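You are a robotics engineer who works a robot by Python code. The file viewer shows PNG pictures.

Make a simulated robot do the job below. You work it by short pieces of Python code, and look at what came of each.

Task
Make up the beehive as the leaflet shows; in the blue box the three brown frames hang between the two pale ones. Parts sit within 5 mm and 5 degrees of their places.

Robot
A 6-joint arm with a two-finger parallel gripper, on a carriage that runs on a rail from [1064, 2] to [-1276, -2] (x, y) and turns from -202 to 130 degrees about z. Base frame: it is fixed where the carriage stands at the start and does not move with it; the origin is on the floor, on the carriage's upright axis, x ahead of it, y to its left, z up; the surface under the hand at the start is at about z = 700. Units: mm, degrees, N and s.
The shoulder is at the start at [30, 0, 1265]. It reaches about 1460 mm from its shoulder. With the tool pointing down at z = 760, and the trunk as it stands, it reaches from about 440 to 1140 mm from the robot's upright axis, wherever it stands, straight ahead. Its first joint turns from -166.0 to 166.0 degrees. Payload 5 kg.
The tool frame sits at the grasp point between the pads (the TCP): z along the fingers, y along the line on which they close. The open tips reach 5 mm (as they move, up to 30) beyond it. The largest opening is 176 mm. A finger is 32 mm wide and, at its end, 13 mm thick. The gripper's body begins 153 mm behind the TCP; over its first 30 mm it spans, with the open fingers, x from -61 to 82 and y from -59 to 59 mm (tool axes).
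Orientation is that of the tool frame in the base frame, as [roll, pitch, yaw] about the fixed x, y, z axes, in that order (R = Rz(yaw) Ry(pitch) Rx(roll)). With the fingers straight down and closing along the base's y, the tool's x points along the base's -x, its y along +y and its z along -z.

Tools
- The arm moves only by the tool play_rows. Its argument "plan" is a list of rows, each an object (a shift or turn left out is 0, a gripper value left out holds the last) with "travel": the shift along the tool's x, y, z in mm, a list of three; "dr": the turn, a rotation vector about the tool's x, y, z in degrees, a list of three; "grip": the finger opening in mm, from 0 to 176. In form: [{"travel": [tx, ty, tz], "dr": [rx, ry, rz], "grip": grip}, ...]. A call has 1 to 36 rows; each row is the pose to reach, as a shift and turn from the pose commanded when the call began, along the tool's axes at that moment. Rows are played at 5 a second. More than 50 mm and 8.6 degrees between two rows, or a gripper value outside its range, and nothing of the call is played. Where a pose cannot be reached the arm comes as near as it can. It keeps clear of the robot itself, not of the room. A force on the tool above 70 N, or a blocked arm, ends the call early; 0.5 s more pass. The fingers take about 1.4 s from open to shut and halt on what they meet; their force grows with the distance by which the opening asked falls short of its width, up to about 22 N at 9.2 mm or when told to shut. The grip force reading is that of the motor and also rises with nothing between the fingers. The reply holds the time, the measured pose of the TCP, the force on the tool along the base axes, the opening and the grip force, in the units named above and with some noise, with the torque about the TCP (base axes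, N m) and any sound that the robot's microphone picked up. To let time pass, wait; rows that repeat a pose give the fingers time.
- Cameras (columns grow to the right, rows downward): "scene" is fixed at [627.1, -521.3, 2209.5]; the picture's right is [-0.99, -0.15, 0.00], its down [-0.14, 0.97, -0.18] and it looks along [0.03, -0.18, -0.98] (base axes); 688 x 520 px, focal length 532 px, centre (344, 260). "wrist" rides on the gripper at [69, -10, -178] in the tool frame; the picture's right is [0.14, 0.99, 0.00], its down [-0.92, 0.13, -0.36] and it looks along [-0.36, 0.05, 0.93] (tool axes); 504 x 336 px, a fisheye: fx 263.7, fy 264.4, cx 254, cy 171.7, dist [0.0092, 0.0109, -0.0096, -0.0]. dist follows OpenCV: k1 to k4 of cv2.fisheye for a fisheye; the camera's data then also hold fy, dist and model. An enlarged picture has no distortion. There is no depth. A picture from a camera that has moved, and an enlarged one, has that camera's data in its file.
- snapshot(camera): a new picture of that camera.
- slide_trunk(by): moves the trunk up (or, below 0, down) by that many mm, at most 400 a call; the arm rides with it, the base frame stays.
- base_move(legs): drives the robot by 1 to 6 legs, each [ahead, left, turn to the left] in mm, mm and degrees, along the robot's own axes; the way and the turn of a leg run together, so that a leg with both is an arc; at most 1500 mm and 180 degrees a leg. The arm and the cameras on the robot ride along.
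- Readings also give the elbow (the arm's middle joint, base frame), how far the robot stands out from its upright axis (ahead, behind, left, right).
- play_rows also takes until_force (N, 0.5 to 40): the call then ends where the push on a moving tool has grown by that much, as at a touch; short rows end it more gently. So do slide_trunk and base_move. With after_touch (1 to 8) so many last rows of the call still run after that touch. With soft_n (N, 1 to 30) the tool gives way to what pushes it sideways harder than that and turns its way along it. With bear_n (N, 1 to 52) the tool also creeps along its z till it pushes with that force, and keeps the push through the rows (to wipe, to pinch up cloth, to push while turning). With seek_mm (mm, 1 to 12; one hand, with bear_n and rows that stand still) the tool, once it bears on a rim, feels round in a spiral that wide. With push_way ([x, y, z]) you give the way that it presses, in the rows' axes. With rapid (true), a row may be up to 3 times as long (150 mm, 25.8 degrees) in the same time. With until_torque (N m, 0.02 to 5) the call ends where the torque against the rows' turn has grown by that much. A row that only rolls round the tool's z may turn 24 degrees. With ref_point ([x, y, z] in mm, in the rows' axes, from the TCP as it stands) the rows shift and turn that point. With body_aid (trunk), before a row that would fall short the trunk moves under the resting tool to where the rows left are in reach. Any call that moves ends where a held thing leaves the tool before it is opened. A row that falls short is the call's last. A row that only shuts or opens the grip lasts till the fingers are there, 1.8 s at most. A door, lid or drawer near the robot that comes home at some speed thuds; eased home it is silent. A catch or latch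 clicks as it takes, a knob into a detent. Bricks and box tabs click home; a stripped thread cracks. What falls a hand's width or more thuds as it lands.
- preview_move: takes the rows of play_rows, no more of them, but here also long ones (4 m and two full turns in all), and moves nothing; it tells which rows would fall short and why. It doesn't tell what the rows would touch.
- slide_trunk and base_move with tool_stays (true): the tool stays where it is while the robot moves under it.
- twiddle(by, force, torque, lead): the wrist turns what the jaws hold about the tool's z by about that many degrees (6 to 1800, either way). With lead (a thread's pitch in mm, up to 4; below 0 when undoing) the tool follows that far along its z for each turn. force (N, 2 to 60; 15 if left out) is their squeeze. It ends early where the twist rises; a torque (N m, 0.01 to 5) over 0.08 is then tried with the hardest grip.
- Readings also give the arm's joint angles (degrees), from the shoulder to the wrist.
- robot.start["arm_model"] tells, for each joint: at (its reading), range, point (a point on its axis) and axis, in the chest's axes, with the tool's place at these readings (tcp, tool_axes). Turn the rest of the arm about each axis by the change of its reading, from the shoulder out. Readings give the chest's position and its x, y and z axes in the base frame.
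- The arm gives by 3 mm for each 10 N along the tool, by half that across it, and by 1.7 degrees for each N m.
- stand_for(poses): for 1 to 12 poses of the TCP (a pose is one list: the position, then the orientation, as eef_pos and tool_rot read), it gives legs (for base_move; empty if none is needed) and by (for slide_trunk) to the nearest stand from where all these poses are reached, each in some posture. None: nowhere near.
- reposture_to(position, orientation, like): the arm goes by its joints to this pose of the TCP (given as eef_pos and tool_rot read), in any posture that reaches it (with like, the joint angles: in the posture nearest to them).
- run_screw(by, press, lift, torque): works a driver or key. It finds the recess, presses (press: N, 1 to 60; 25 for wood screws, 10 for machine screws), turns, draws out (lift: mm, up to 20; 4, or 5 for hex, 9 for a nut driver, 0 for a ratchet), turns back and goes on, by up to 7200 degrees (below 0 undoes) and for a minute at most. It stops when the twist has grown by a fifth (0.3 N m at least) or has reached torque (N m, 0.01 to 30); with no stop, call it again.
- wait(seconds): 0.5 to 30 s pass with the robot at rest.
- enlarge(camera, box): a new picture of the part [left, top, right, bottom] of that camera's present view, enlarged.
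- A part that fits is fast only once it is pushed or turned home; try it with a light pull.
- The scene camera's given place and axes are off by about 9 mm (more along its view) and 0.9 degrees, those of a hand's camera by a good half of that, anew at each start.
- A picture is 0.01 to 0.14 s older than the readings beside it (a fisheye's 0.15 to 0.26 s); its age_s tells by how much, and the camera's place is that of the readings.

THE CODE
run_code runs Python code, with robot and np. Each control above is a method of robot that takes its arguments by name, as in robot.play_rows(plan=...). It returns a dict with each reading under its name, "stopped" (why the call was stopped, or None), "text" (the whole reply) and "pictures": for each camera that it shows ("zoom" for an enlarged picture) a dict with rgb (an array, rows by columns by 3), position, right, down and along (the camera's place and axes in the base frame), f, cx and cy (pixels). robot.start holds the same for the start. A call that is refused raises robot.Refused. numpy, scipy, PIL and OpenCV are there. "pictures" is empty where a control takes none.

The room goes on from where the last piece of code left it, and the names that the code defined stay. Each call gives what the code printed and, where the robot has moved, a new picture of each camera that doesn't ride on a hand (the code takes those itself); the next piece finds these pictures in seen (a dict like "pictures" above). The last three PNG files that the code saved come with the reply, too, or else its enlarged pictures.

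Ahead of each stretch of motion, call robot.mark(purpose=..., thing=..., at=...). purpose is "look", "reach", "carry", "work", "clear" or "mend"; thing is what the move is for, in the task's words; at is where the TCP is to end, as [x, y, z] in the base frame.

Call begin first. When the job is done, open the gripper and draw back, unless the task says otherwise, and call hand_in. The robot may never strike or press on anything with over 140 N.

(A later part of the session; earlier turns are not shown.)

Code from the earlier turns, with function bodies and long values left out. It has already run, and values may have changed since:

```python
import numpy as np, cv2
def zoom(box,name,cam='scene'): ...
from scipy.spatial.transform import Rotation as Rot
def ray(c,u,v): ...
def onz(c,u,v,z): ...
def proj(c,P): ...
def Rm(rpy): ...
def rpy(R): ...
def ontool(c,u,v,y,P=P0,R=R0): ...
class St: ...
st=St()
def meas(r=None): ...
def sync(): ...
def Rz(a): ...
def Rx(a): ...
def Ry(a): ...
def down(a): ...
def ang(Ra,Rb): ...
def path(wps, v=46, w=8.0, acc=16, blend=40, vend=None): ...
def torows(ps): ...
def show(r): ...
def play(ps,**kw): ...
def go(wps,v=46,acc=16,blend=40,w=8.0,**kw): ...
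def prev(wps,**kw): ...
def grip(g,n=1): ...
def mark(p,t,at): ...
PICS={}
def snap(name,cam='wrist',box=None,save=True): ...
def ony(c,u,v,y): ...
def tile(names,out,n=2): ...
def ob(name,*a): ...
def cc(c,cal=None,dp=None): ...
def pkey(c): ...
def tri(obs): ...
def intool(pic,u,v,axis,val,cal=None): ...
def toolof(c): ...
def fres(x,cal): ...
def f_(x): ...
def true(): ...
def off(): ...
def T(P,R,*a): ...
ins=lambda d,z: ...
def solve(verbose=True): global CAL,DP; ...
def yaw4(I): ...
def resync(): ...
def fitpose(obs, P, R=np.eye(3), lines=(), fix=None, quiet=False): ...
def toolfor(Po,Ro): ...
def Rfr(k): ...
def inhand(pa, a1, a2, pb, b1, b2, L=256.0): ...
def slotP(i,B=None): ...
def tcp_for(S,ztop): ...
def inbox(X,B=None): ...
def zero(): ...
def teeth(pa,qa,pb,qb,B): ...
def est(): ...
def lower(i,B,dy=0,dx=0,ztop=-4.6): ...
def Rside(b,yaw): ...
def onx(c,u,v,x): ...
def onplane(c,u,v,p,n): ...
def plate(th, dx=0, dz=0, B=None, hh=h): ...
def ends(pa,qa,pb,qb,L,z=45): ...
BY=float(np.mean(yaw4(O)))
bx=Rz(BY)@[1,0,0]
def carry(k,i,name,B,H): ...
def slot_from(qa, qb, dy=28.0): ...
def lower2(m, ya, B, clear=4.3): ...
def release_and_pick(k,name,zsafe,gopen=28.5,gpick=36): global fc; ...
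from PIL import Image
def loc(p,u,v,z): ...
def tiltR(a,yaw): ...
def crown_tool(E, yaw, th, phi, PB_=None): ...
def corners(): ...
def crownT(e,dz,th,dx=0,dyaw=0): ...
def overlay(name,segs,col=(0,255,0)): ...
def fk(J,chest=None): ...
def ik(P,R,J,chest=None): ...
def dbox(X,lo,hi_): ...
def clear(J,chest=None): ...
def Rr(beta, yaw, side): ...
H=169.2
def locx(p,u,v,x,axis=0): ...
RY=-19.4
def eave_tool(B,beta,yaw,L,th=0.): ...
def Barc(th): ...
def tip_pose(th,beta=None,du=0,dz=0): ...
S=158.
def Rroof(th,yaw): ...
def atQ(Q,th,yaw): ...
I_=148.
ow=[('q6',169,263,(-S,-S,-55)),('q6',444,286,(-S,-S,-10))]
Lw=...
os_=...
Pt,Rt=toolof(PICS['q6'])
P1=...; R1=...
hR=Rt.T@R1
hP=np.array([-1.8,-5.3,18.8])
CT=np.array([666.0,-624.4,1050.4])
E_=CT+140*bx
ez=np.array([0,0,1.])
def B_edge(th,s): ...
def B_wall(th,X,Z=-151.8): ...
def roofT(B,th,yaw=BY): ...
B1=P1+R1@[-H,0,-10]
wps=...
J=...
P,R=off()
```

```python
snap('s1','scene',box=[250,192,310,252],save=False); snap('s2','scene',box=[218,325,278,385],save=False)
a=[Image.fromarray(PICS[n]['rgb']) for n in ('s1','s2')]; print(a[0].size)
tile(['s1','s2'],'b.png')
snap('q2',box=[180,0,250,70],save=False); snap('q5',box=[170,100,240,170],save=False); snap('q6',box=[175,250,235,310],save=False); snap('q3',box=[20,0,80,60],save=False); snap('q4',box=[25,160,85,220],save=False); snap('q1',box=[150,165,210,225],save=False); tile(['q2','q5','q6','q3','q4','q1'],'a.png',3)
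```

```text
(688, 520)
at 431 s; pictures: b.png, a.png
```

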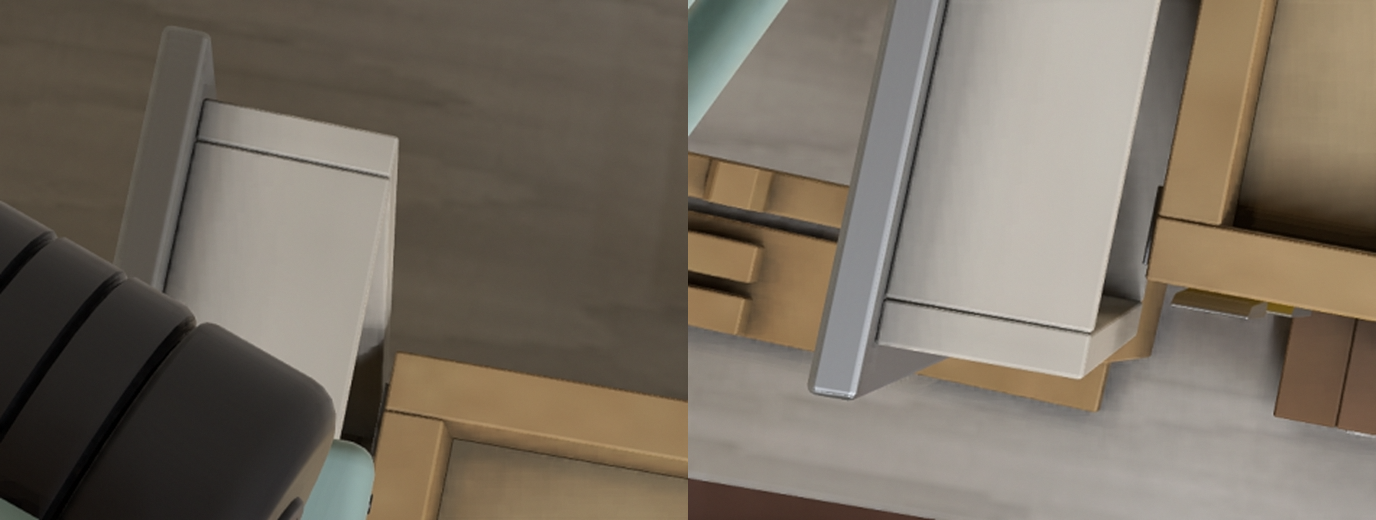

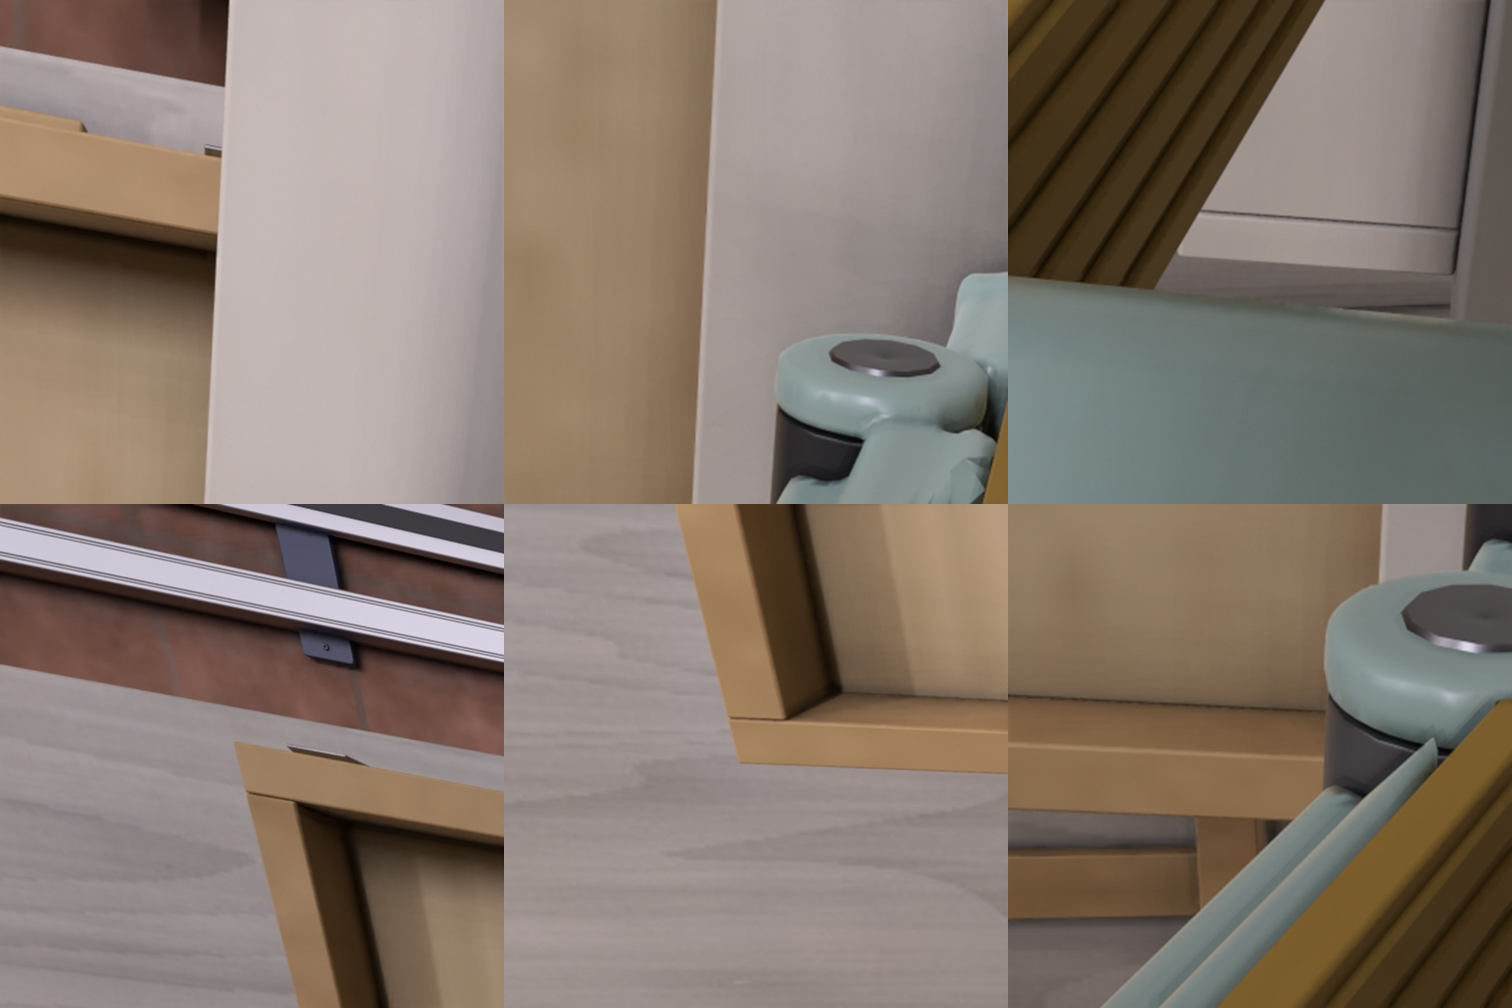

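```python
ow=[('q6',1178-1008,256,(-S,-S,-55)),('q6',1453-1008,275,(-S,-S,-10))]
Lw=[('q2',229,0,(-S,-S,-55),(-S,S,-55)),('q2',204,503,(-S,-S,-55),(-S,S,-55)),('q5',718-504,0,(-S,-S,-55),(-S,S,-55)),('q5',693-504,503,(-S,-S,-55),(-S,S,-55)),
 ('q6',1200-1008,211,(-S,-148,-55),(-S,-148,-10)),('q6',1458-1008,229,(-S,-148,-55),(-S,-148,-10))]
os_=[('s1',398,137,(-S,-S,-55)),('s1',204,99,(-S,-S,-10)),('s1',163,25,(-H,-H,0)),('s1',390,177,(-S,-I_,-55)),('s2',1083-688,378,(-S,S,-55)),('s2',876-688,342,(-S,S,-10)),('s2',807-688,393,(-H,H,0)),('s2',1091-688,332,(-S,I_,-55)),('s2',1137-688,337,(S,S,-55))]
Ls=[('s1',393,250,(-S,-S,-55),(S,-S,-55)),('s2',1138-688,303,(-S,I_,-55),(S,I_,-55))]
Pt,Rt=toolof(PICS['q6'])
for o,l in [(os_,Ls),(ow+os_,Lw+Ls)]:
    P1,R1=fitpose(o,np.array([865,-625,1050.]),Rroof(82.5,BY),lines=l)
    print(' B in tool',Rt.T@(P1+R1@[-H,0,-10]-Pt),'rot',Rot.from_matrix(Rt.T@R1@(Rr(0,0,1))).as_rotvec(degrees=True))
    print(' skirt inner corners',[inbox(P1+R1@[sx*I_,sy*I_,-55],CT) for sx in(-1,1) for sy in(-1,1)])
h=140
Pc,Rc=fitpose([('q3',234,741-504,(-h,h,0)),('q4',740-504,763-504,(-h,-h,0))],CT,Rz(BY),lines=[('q2',0,120,(-h,h,0),(h,h,0)),('q2',220,158,(-h,h,0),(h,h,0)),('q1',0,807-504,(-h,-h,0),(h,-h,0)),('q1',310,819-504,(-h,-h,0),(h,-h,0))],fix={3:0,4:0})
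for z in (1046.5,1050.4): print([inbox(onz(cc(n),u,v,z),CT) for n,u,v in [('s1',397,353),('s2',1147-688,279)]])
```

```text
fit [ 866.  -625.8 1051.4] [ 2.5 83.5  1.9] res [0.2 0.7 0.8 0.2 0.3 0.5 0.9 0.2 0.2] [0.  0.3]
 B in tool [-2.2 -3.  21. ] rot [ 2.2  0.3 -0.1]
 skirt inner corners [array([ 128.8, -148.1,  141.2]), array([128.7, 147.9, 142.6]), array([ 162.1, -146.6, -152.9]), array([ 162. ,  149.4, -151.5])]
fit [ 865.6 -625.6 1052.6] [ 2.7 83.3  2.1] res [1.3 1.9 0.8 0.6 1.6 0.7 0.8 0.6 1.4 1.  0.4] [ 1.5  1.5  1.3  1.3  0.1  0.2 -0.5  0.5]
 B in tool [-2.1 -3.9 19.8] rot [ 2.   0.3 -0.1]
 skirt inner corners [array([ 127.9, -147.9,  142. ]), array([127.7, 148.1, 143.6]), array([ 162.1, -146.3, -152. ]), array([ 162. ,  149.7, -150.4])]
fit [ 663.8 -623.8 1051.5] [-0.   0.  -0.6] res [0.4 0.5] [-0.5  0.1  0.1  0.3 -0.   0.1]
[array([ 140.5, -141.2,   -3.9]), array([140.6, 139. ,  -3.9])]
[array([ 140. , -140.4,    0. ]), array([140.1, 138.9,   0. ])]
at 431 s; pictures: none, as the robot has not moved
```

```python
def sethand(a,b=0.3):
    global hR
    hR=Rot.from_rotvec([a,b,-0.05],degrees=True).as_matrix()@Rr(0,0,1).T
sethand(2.1); hP=np.array([-2.1,-5.2,19.6])
CT=np.array([664.2,-623.9,1051.0]); E_=CT+140*bx
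print(Rot.from_matrix((Rt@hR)@R1.T).as_rotvec(degrees=True))
wps=[]
for th,X,a in [(82.3,12,2.1),(81.5,3.5,1.9),(79,3,1.4),(76,3,1.0),(73.5,3,0.7)]:
    sethand(a); wps.append(roofT(B_wall(th,X),th))
sethand(0.6)
wps+=[roofT(B_edge(t,145),t) for t in (71,67,63)]
r=go(wps,v=12,acc=4,blend=8)
P,R=off(); print('B',P+R@hP, B_edge(63,145))
snap('q6b',box=[175,250,235,310],save=False); snap('q4',box=[205,115,295,205],save=False); tile(['q6','q6b','q4'],'a.png',3)
snap('p_w'); snap('hv','scene',box=[200,200,425,395])
```

```text
[-0.   0.1 -0. ]
t 434.5 stop: None | P [ 723.4 -624.2 1225. ] rpy [152.8, 0.1, 89.4] | F [3.7, 0.1, -7.8] T [0.01, 0.01, -0.02] | g 10.9 20.0
   meas-cmd [ 1.8 -1.9  0.8] [0.1 0.4 0.2] J [115.8, 31.6, 0.0, 112.2, 31.2, 53.0, -48.4]
   > joints allow a turn about the tool's z of: [220.0, -120.0]
true [ 723.9 -622.9 1224.9] [152.7   0.1  89.3] cmd-true [-2.3  0.6 -0.7] [-0.1 -0.3 -0.1]
B [ 728.2 -625.1 1205.1] [ 726.  -624.5 1204.4]
at 435 s; pictures: scene, a.png, p_w.png, hv.png
```

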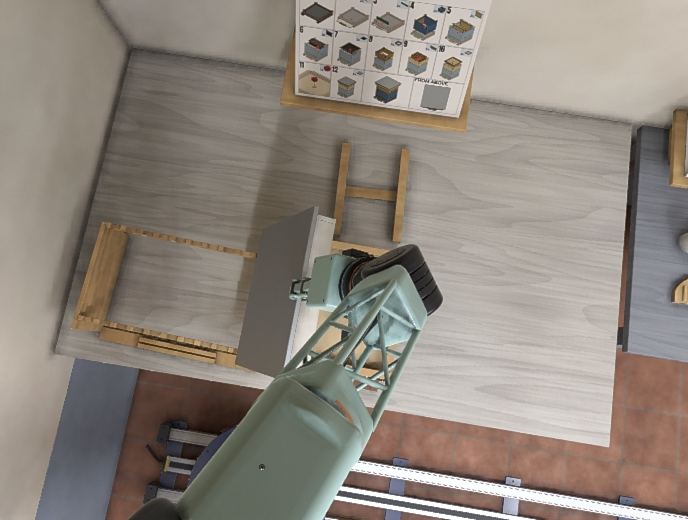

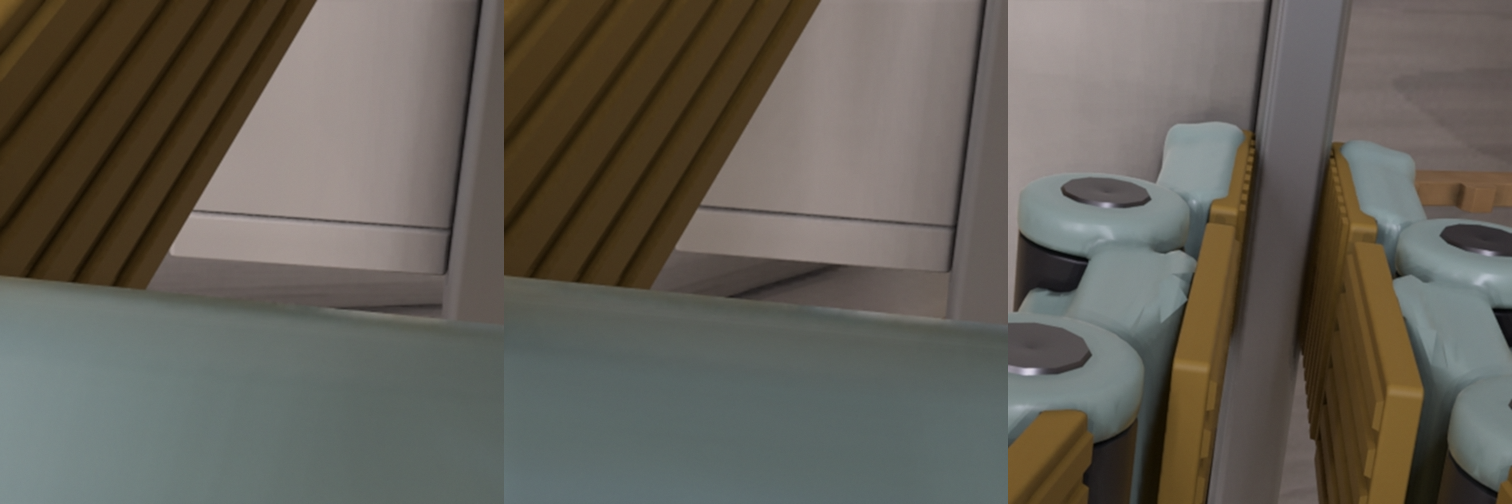

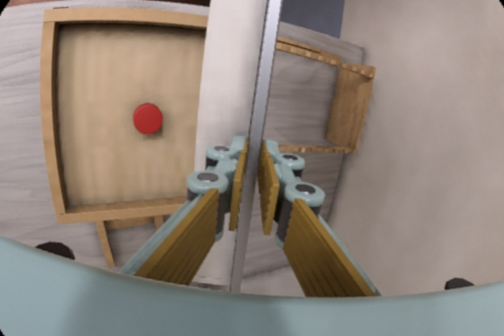

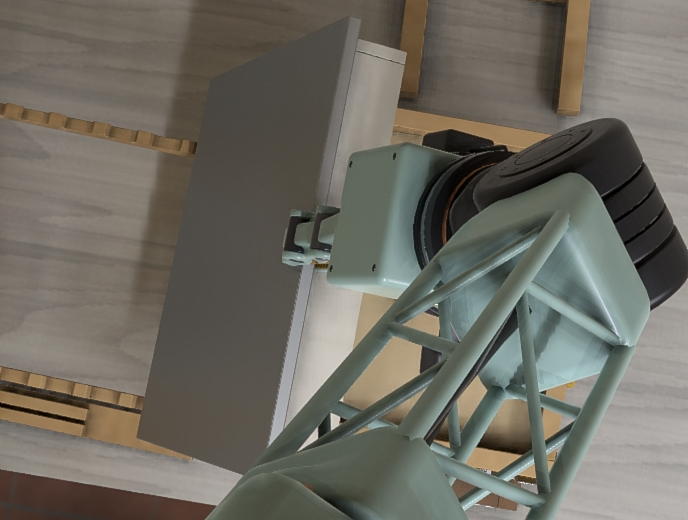

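```python
wps=[roofT(B_edge(t,s),t) for t,s in [(56,145),(49,145),(42,142),(36,130),(30,110),(25,86),(21,64),(17.5,44),(15,29)]]
r=go(wps,v=17,acc=4,blend=14)
P,R=off(); print('B',P+R@hP, B_edge(15,29))
snap('q6c',box=[175,250,235,310],save=False); snap('q4',box=[205,115,295,205],save=False); tile(['q6b','q6c','q4'],'a.png',3)
snap('p_w'); snap('hv','scene',box=[220,195,450,405])
```

```text
t 439.2 stop: None | P [ 509.4 -619.3 1139.9] rpy [104.9, -0.1, 89.1] | F [3.4, 1.1, -5.6] T [-0.05, 0.07, 0.22] | g 10.9 19.8
   meas-cmd [1.2 0.8 4.4] [ 0.1  0.5 -0. ] J [137.8, 65.3, 0.0, 78.2, 42.1, 102.4, -65.6]
   > joints allow a turn about the tool's z of: [230.0, -100.0]
true [ 509.9 -619.4 1139.3] [104.9   0.1  89. ] cmd-true [-1.7 -0.7 -3.8] [ 0.  -0.5  0.1]
B [ 527.4 -621.8 1129.3] [ 525.8 -622.5 1125.6]
at 439 s; pictures: scene, a.png, p_w.png, hv.png
```

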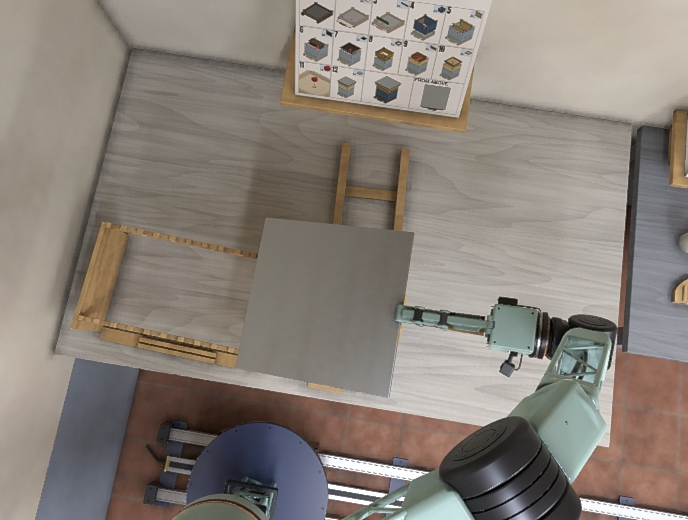

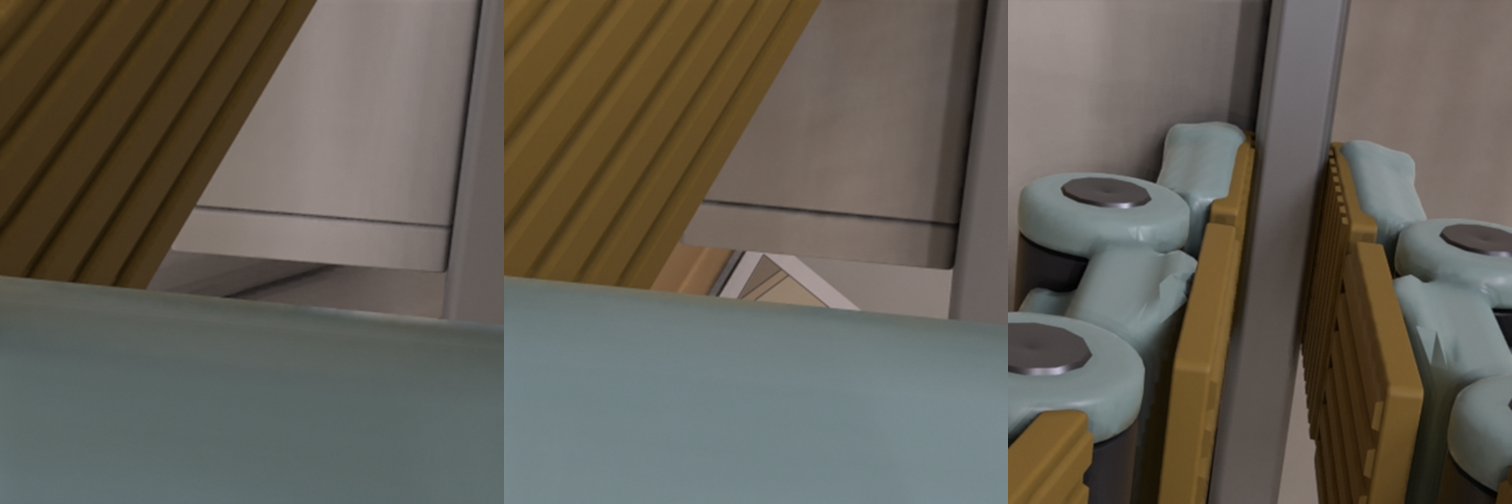

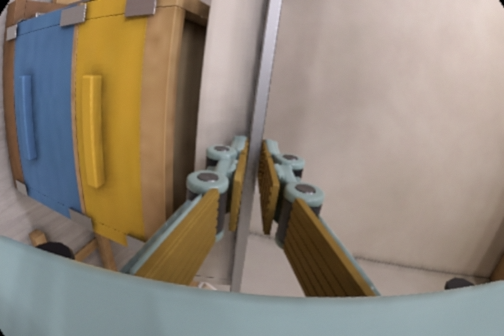

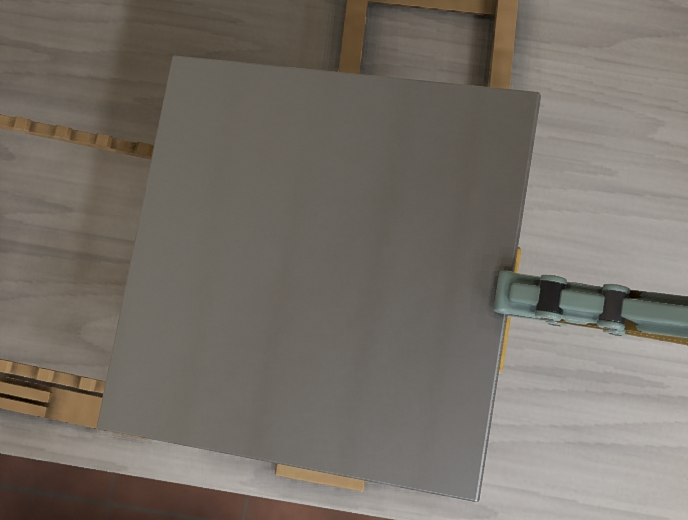

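```python
snap('s1','scene',box=[250,205,290,235],save=False); snap('s2','scene',box=[392,218,432,248],save=False); snap('s3','scene',box=[218,352,258,382],save=False); snap('s4','scene',box=[370,380,410,410],save=False)
tile(['s1','s2','s3','s4'],'b.png')
snap('q2',box=[180,0,250,70],save=False); snap('q5',box=[170,100,240,170],save=False); snap('q6',box=[175,250,235,310],save=False); snap('q3',box=[110,0,190,70],save=False); snap('q4',box=[95,200,175,280],save=False); snap('q1',box=[45,0,115,70],save=False); tile(['q2','q5','q6','q3','q4','q1'],'a.png',3)
```

```text
at 439 s; pictures: b.png, a.png
```

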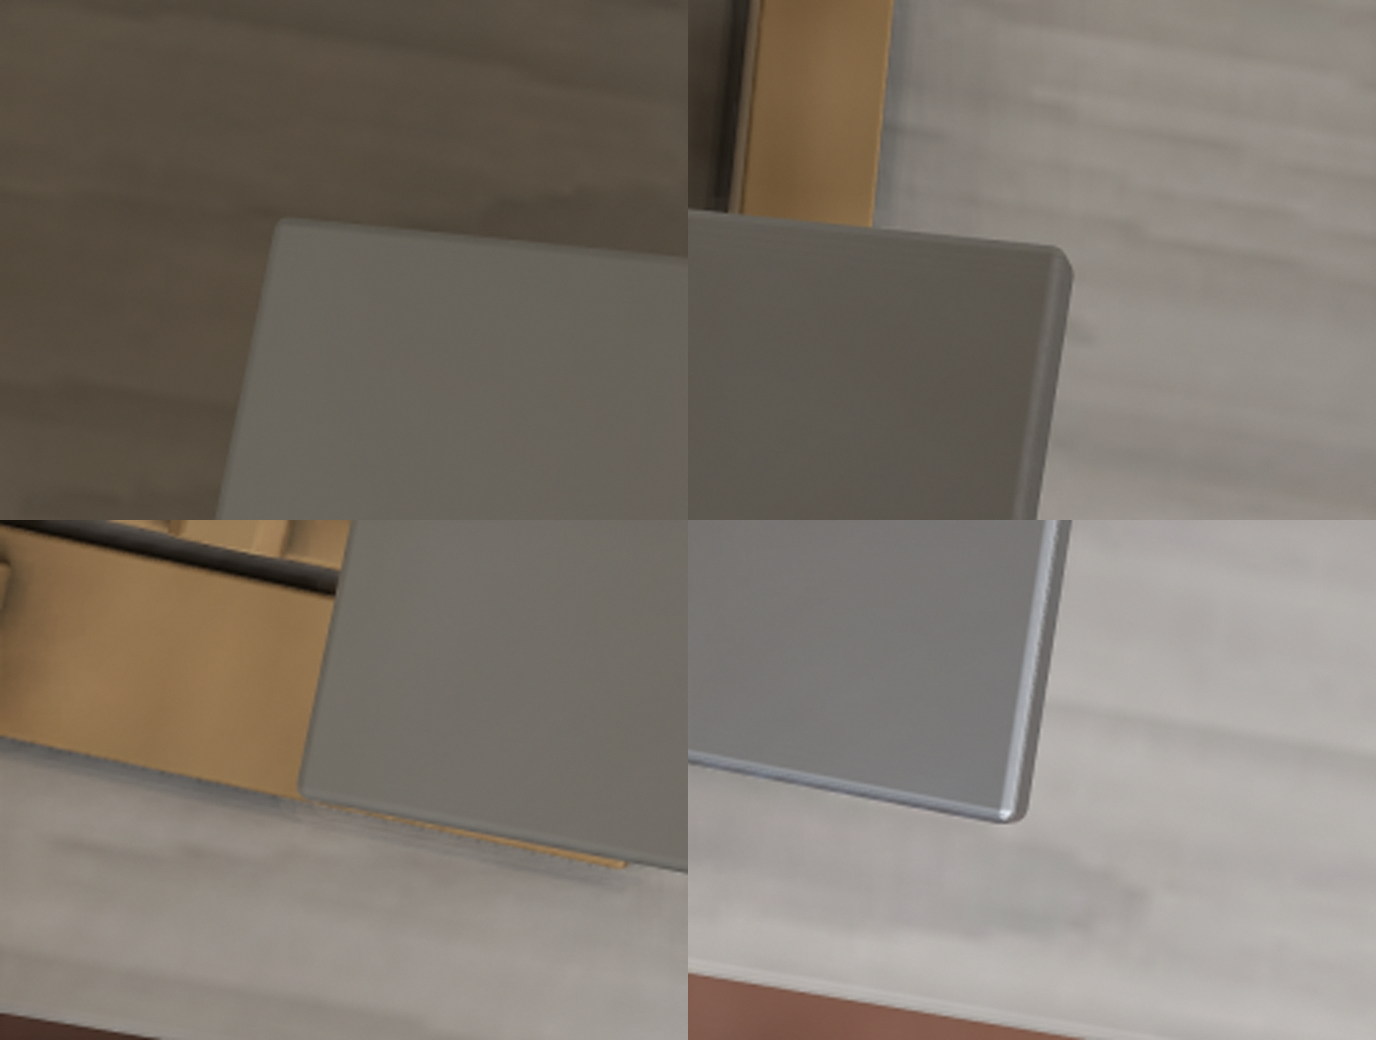

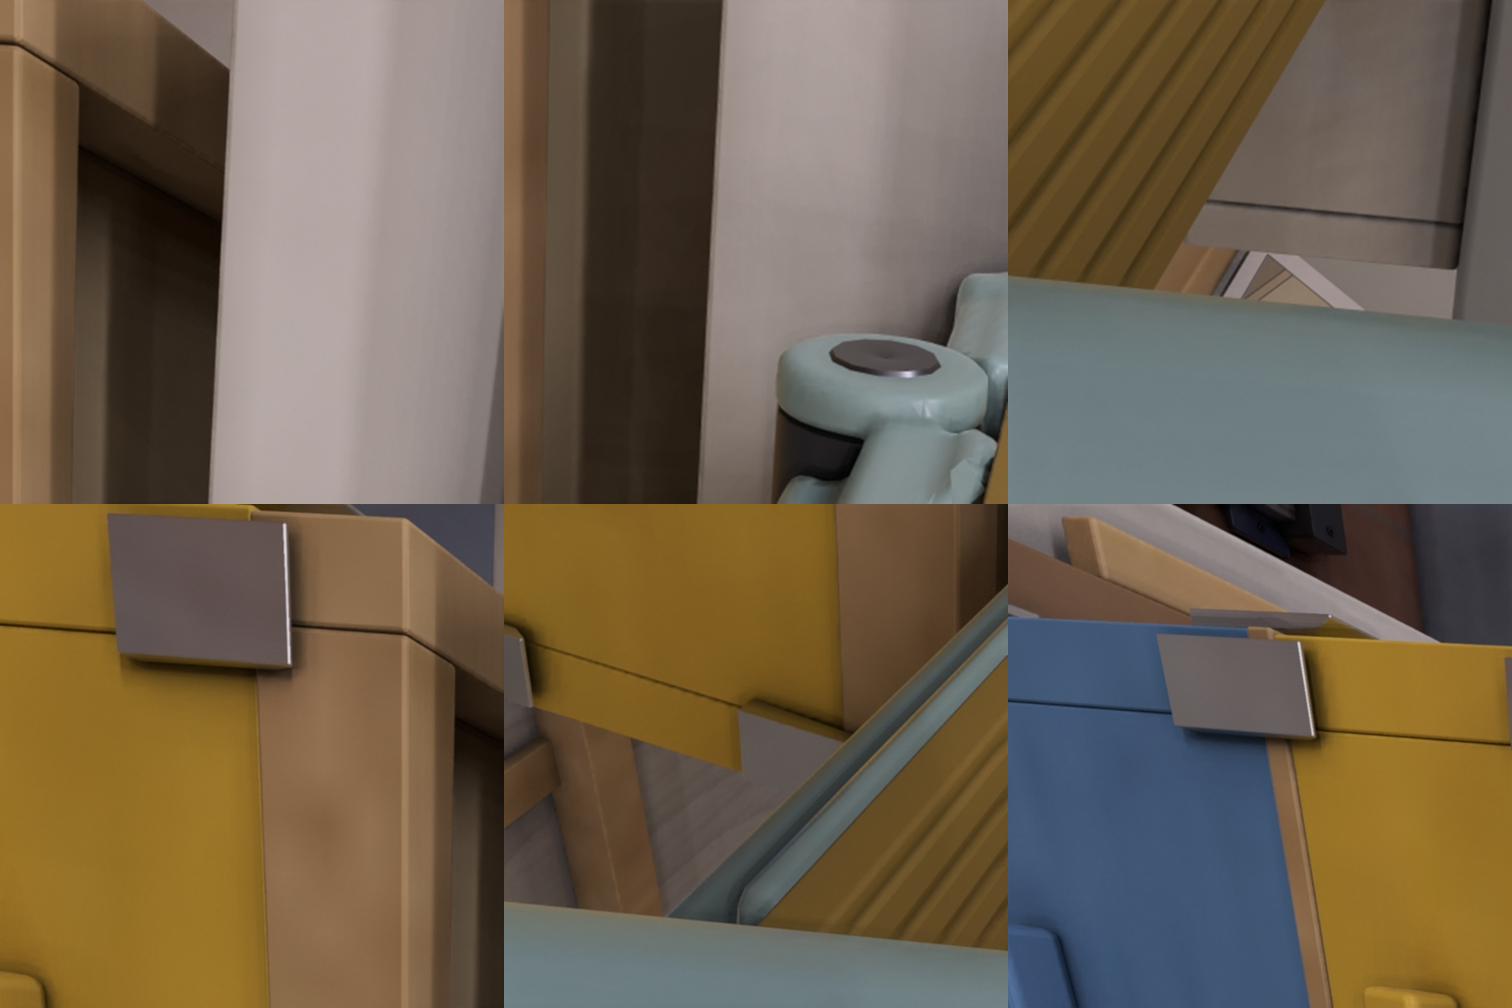

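```python
os_=[('s1',277,217,(H,-H,0)),('s2',1060-688,245,(-H,-H,0)),('s2',1075-688,268,(-H,-H,-10)),('s3',296,797-520,(H,H,0)),('s4',1012-688,826-520,(-H,H,0))]
ow=[('q6',1456-1008,270,(-S,-S,-10))]
Lw=[('q2',235,0,(-S,-S,-55),(-S,S,-55)),('q2',209,503,(-S,-S,-55),(-S,S,-55)),('q5',723-504,0,(-S,-S,-55),(-S,S,-55)),('q5',697-504,503,(-S,-S,-55),(-S,S,-55)),('q6',1207-1008,201,(-S,-148,-55),(-S,-148,-10)),('q6',1462-1008,223,(-S,-148,-55),(-S,-148,-10))]
Pt,Rt=toolof(PICS['q6']); YC=np.array([665.4,-623.9,1048.])
for o,l in [(os_,[]),(ow+os_,Lw)]:
    P1,R1=fitpose(o,np.array([695,-625,1090.]),Rroof(15,BY),lines=l)
    print(' B',P1+R1@[-H,0,-10],' B in tool',Rt.T@(P1+R1@[-H,0,-10]-Pt),'rot',Rot.from_matrix(Rt.T@R1@(Rr(0,0,1))).as_rotvec(degrees=True))
    print(' skirt inner corners',[inbox(P1+R1@[sx*I_,sy*I_,-55],YC) for sx in(-1,1) for sy in(-1,1)])
h=140
Pc,Rc=fitpose([('q3',405,517-504,(-h,h,0)),('q3',404,633-504,(-h,124,0)),('q3',455,662-504,(-124,124,0)),('q2',79,84,(-124,124,0))],CT,Rz(BY),lines=[('q3',265,400,(-h,-h,-30),(-h,h,-30)),('q3',405,400,(-h,-h,0),(-h,h,0)),('q4',840-504,100,(-h,-h,-30),(-h,h,-30)),('q4',958-504,60,(-h,-h,0),(-h,h,0)),('q4',640-504,900-504-0,(0,0,0),(0,0,1))][:4]+[('q2',228,68,(-h,h,0),(h,h,0))],fix={3:0,4:0})
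c=cc('q4'); print('yellow far edge',onx(c,640-504,738-504,Pc[0]-141), 'near', onx(cc('q1'),1400-1008,641-504,Pc[0]-139))
```

```text
fit [ 694.6 -623.2 1096.2] [-0.1 15.7 -0.5] res [0.1 0.4 0.3 0.  0.1] []
 B [ 529.  -622.  1132.3]  B in tool [-2.2 -1.9 20.3] rot [ 0.7  0.5 -0.2]
 skirt inner corners [array([-127.8, -147.5,   35.4]), array([-128.6,  148.5,   35. ]), array([ 157.2, -146.8,  -44.6]), array([156.4, 149.2, -45. ])]
fit [ 694.5 -623.6 1093.8] [ 0.1 15.3 -0.4] res [0.2 0.3 0.6 0.5 0.2 0.7] [-0.   0.   0.   0.1 -0.2  0.3]
 B [ 528.7 -622.5 1128.8]  B in tool [-2.7 -5.4 20.9] rot [ 0.3  0.6 -0. ]
 skirt inner corners [array([-127.7, -147.9,   31.6]), array([-128.6,  148.1,   31.9]), array([ 157.9, -146.9,  -46.4]), array([156.9, 149.1, -46.1])]
fit [ 668.  -623.2 1049.8] [-0.   0.  -0.5] res [0.2 0.2 0.3 0.3] [ 0.  -0.1 -0.  -0.1 -0.3 -0.   0. ]
yellow far edge [ 527.  -766.6  958.9] near [ 529.  -481.6  960. ]
at 439 s; pictures: none, as the robot has not moved
```

```python
hP=np.array([-2.5,-5.3,20.6]); sethand(0.3,0.4)
CT=np.array([664.6,-624.2,1048.0]); E_=CT+140*bx
print(roofT(B_edge(15.3,30),15.3)[0],st.P)
wps=[]
for t,s in [(13.5,22),(12,17),(10,14),(8,12.5),(5.5,11),(2.5,9.2)]:
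    wps.append(roofT(B_edge(t,s),max(t,6)))
wps.append((*roofT(B_edge(0,8)+[0,0,-6],6),2.5))
prev(wps,v=5,blend=4)
r=go(wps,v=5,blend=4,until_force=8)
P,R=off(); print('B',P+R@hP)
snap('s1','scene',box=[258,205,298,235],save=False); snap('s2','scene',box=[402,226,442,256],save=False); snap('s3','scene',box=[226,352,266,382],save=False); snap('s4','scene',box=[380,380,420,410],save=False)
tile(['s1','s2','s3','s4'],'b.png'); snap('p_w')
```

```text
[ 509.1 -620.  1134.2] [ 508.2 -620.1 1135.5]
every row is in reach
t 444.0 stop: stopped in row 22: the force on the tool changed by as much as was asked; the commanded pose now lies on the row's line, as far along as the tool got | P [ 476.1 -619.8 1061.3] rpy [95.3, 0.0, 89.1] | F [-1.1, 0.2, -4.3] T [-0.03, -0.03, -0.04] | g 11.7 20.5
   meas-cmd [-32.1   0.3 -74.2] [-0.1 -9.1 -0. ] J [139.5, 77.1, 0.0, 66.9, 44.5, 111.5, -65.5]
   > joints allow a turn about the tool's z of: [230.0, -100.0]
   > stopped in row 22: the force on the tool changed by as much as was asked; the commanded pose now lies on the row's line, as far along as the tool got
true [ 476.8 -618.7 1061.5] [95.4 -0.1 89.1] cmd-true [-0.7 -1.1 -0.2] [-0.1 -0.1  0. ]
B [ 496.8 -621.5 1054.3]
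at 444 s; pictures: scene, b.png, p_w.png
```

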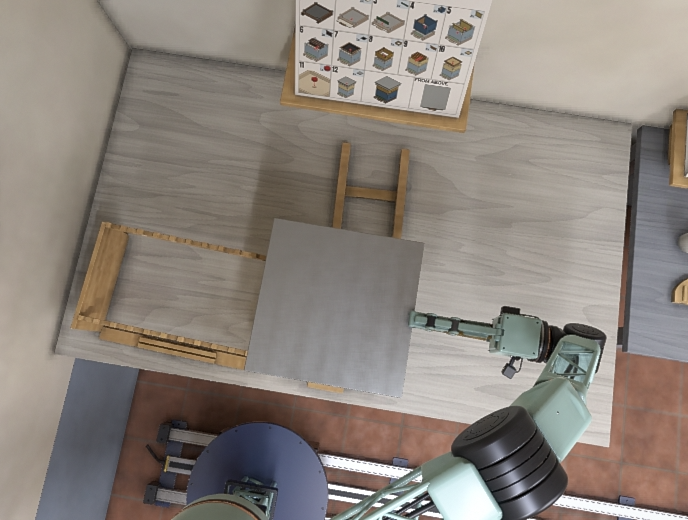

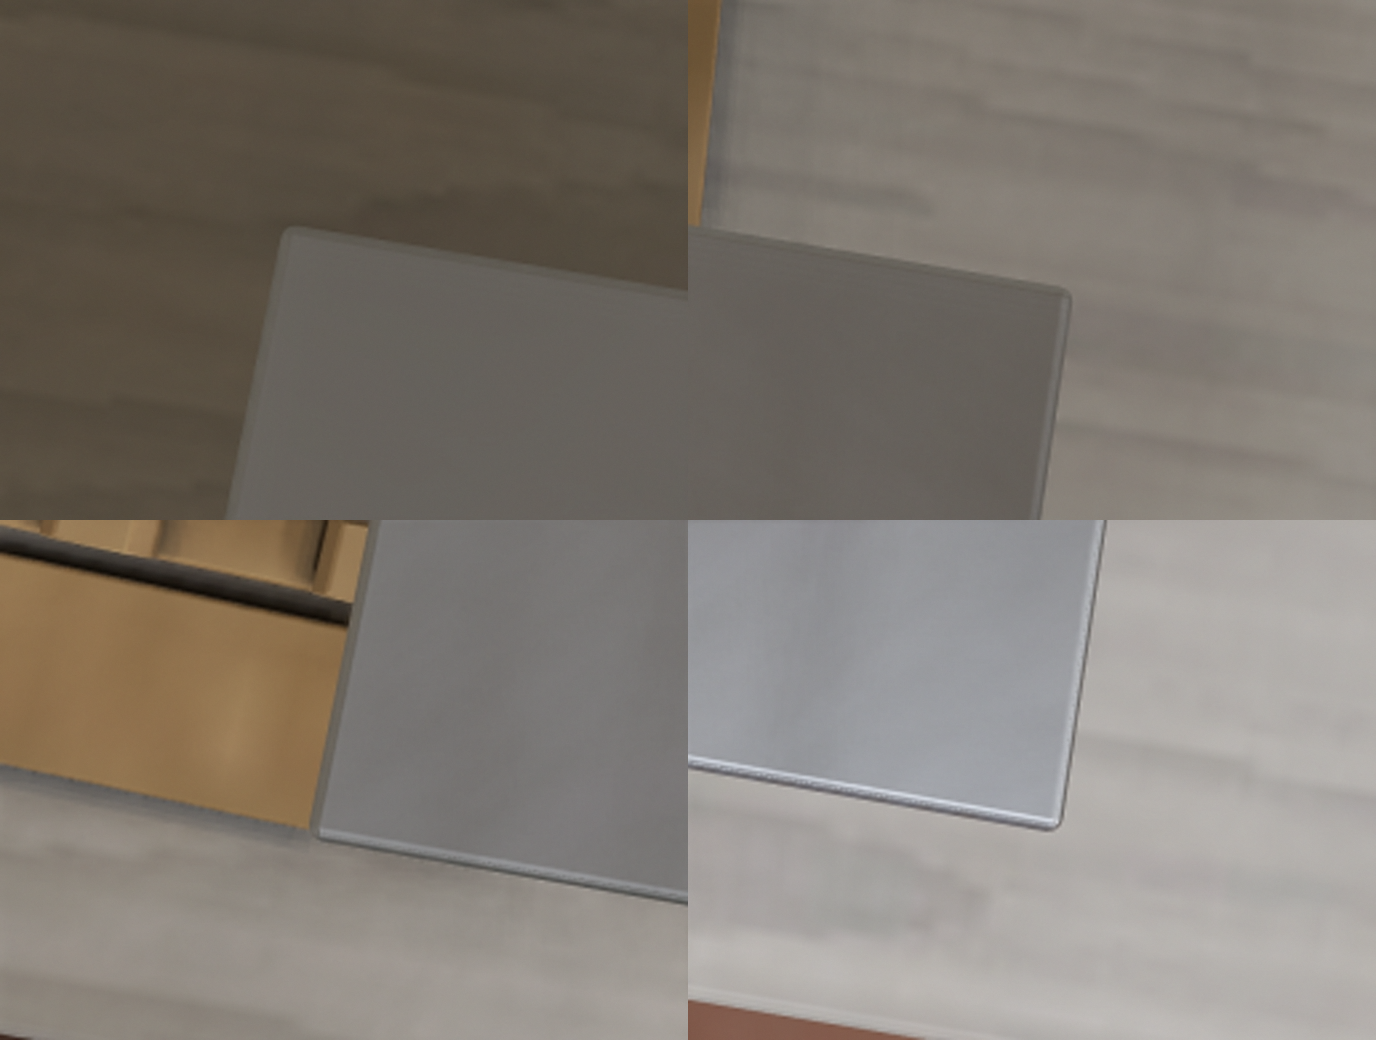

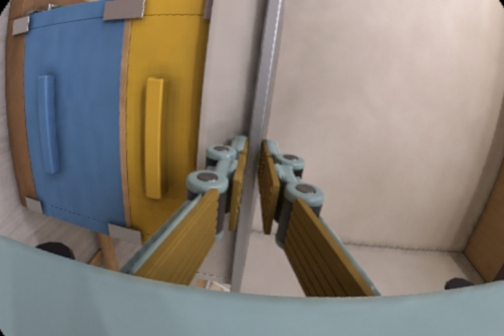

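```python
os_=[('s1',285,224,(H,-H,0)),('s2',1072-688,287,(-H,-H,0)),('s3',309,839-520,(H,H,0)),('s4',1059-688,830-520,(-H,H,0))]
P1,R1=fitpose(os_,np.array([665,-625,1060.]),Rroof(0,BY))
P1,R1=fitpose(os_,np.array([665,-625,1060.]),Rroof(0.5,BY),fix={2:1060.5,3:0,4:0})
print(inbox(P1,YC))
snap('q2',box=[175,0,245,70],save=False); snap('q5',box=[170,100,240,170],save=False); snap('q6',box=[175,250,235,310],save=False); snap('q1',box=[95,0,165,70],save=False); tile(['q2','q5','q6','q1'],'a.png',2)
```

```text
fit [ 666.5 -622.2 1065.4] [-0.2  0.2 -0.3] res [0.2 0.1 0.2 0.1] []
fit [ 666.7 -622.7 1060.5] [-0.   0.5 -0.3] res [1.2 1.  1.2 0.9] [ 0.1 -0.1 -0. ]
[ 1.3  1.2 12.5]
at 444 s; pictures: a.png
```

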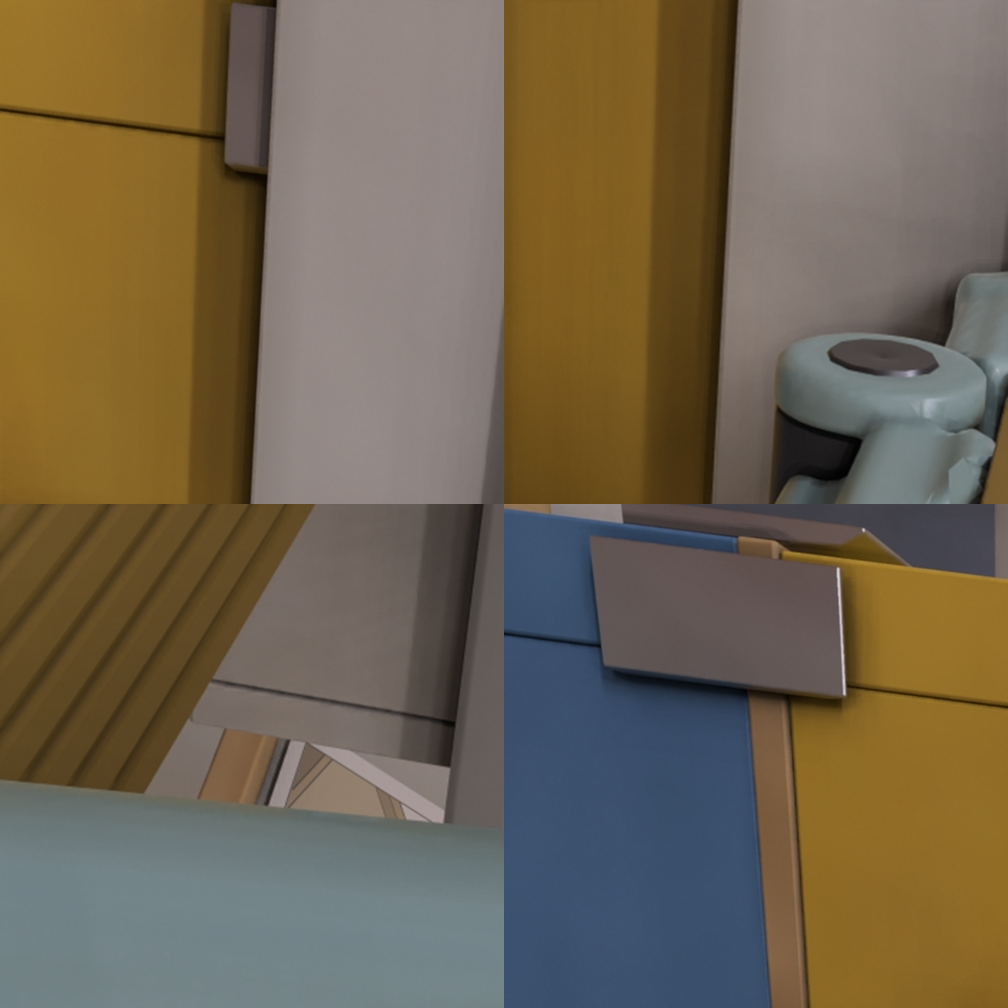

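```python
print('tab root',onx(cc('q2'),228,90,523.2),'skirt edge',onx(cc('q2'),272,90,508.6))
resync(); p=st.P.copy(); R0=st.R.copy()
end=np.array([370,-600,1130.])
mark('clear','roof',end)
r=play([(p+[0,0,-1.5],R0,23),(p+[0,0,-2.5],R0,23),(p+[0,0,-2.5],R0,23)])
snap('q2b',box=[175,0,245,70],save=False)
print('tab root',st.r['wrist_force'])
wps=[(p+[-22,0,-2],R0,27,10),(p+[-55,4,8],Rr(14,BY,1),50),(end,Rr(35,BY,1),90)]
prev(wps,v=34,acc=9,blend=15)
tile(['q2','q2b'],'a.png')
```

```text
tab root [ 523.2 -496.8  998.1] skirt edge [ 508.6 -499.3 1008.9]
t 445.0 stop: None | P [ 476.  -619.1 1059.3] rpy [95.9, 0.1, 89.1] | F [0.0, 0.3, 0.6] T [-0.01, -0.02, 0.01] | g 23.1 0.0
   meas-cmd [-0.8 -0.4  0.3] [-0.1  0.5  0. ] J [139.5, 77.1, 0.0, 66.9, 44.3, 111.0, -65.7]
   > joints allow a turn about the tool's z of: [230.0, -100.0]
tab root [0.0, 0.3, 0.6]
every row is in reach
at 445 s; pictures: scene, a.png
```

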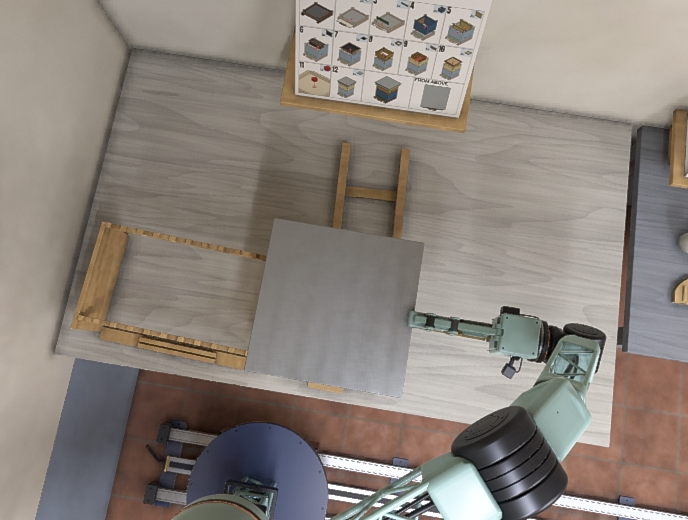

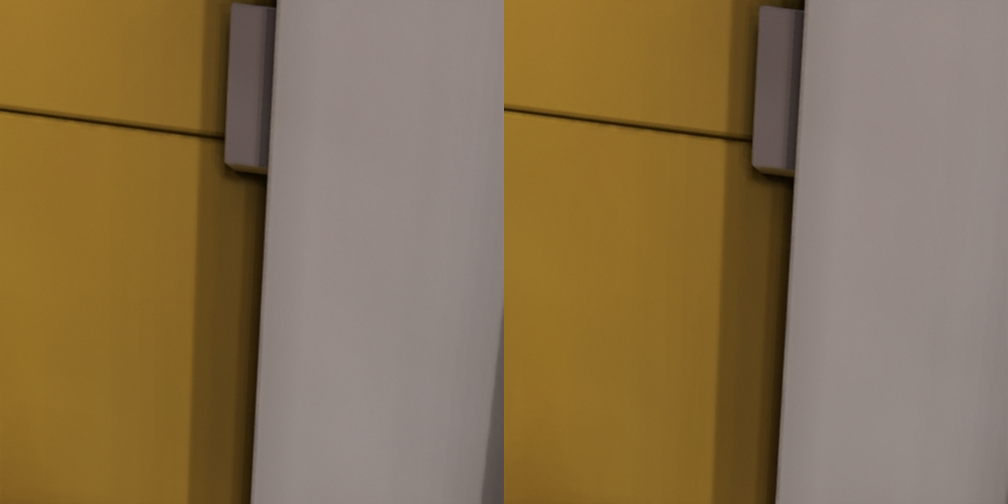

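```python
r=go(wps,v=34,acc=9,blend=15)
P,R=off()
snap('p_w')
snap('s1','scene',box=[258,205,298,235],save=False); snap('s2','scene',box=[402,226,442,256],save=False); snap('s3','scene',box=[226,352,266,382],save=False); snap('s4','scene',box=[380,380,420,410],save=False)
tile(['s1','s2','s3','s4'],'b.png')
snap('q1',box=[150,20,330,200],save=False); snap('q2',box=[150,140,330,300],save=False); tile(['q1','q2'],'a.png')
```

```text
t 448.0 stop: None | P [ 370.6 -599.8 1129.6] rpy [125.6, -0.2, 89.1] | F [0.5, 0.1, -0.2] T [0.04, -0.02, 0.02] | g 89.4 0.0
   meas-cmd [ 0.6  0.2 -0.4] [ 0.2  0.6 -0.3] J [142.0, 62.9, 0.0, 68.6, 30.4, 95.3, -62.1]
   > joints allow a turn about the tool's z of: [230.0, -110.0]
true [ 371.2 -599.7 1129.3] [125.7  -0.   89.1] cmd-true [-1.2 -0.3  0.7] [-0.1 -0.7  0.3]
at 448 s; pictures: scene, p_w.png, b.png, a.png
```

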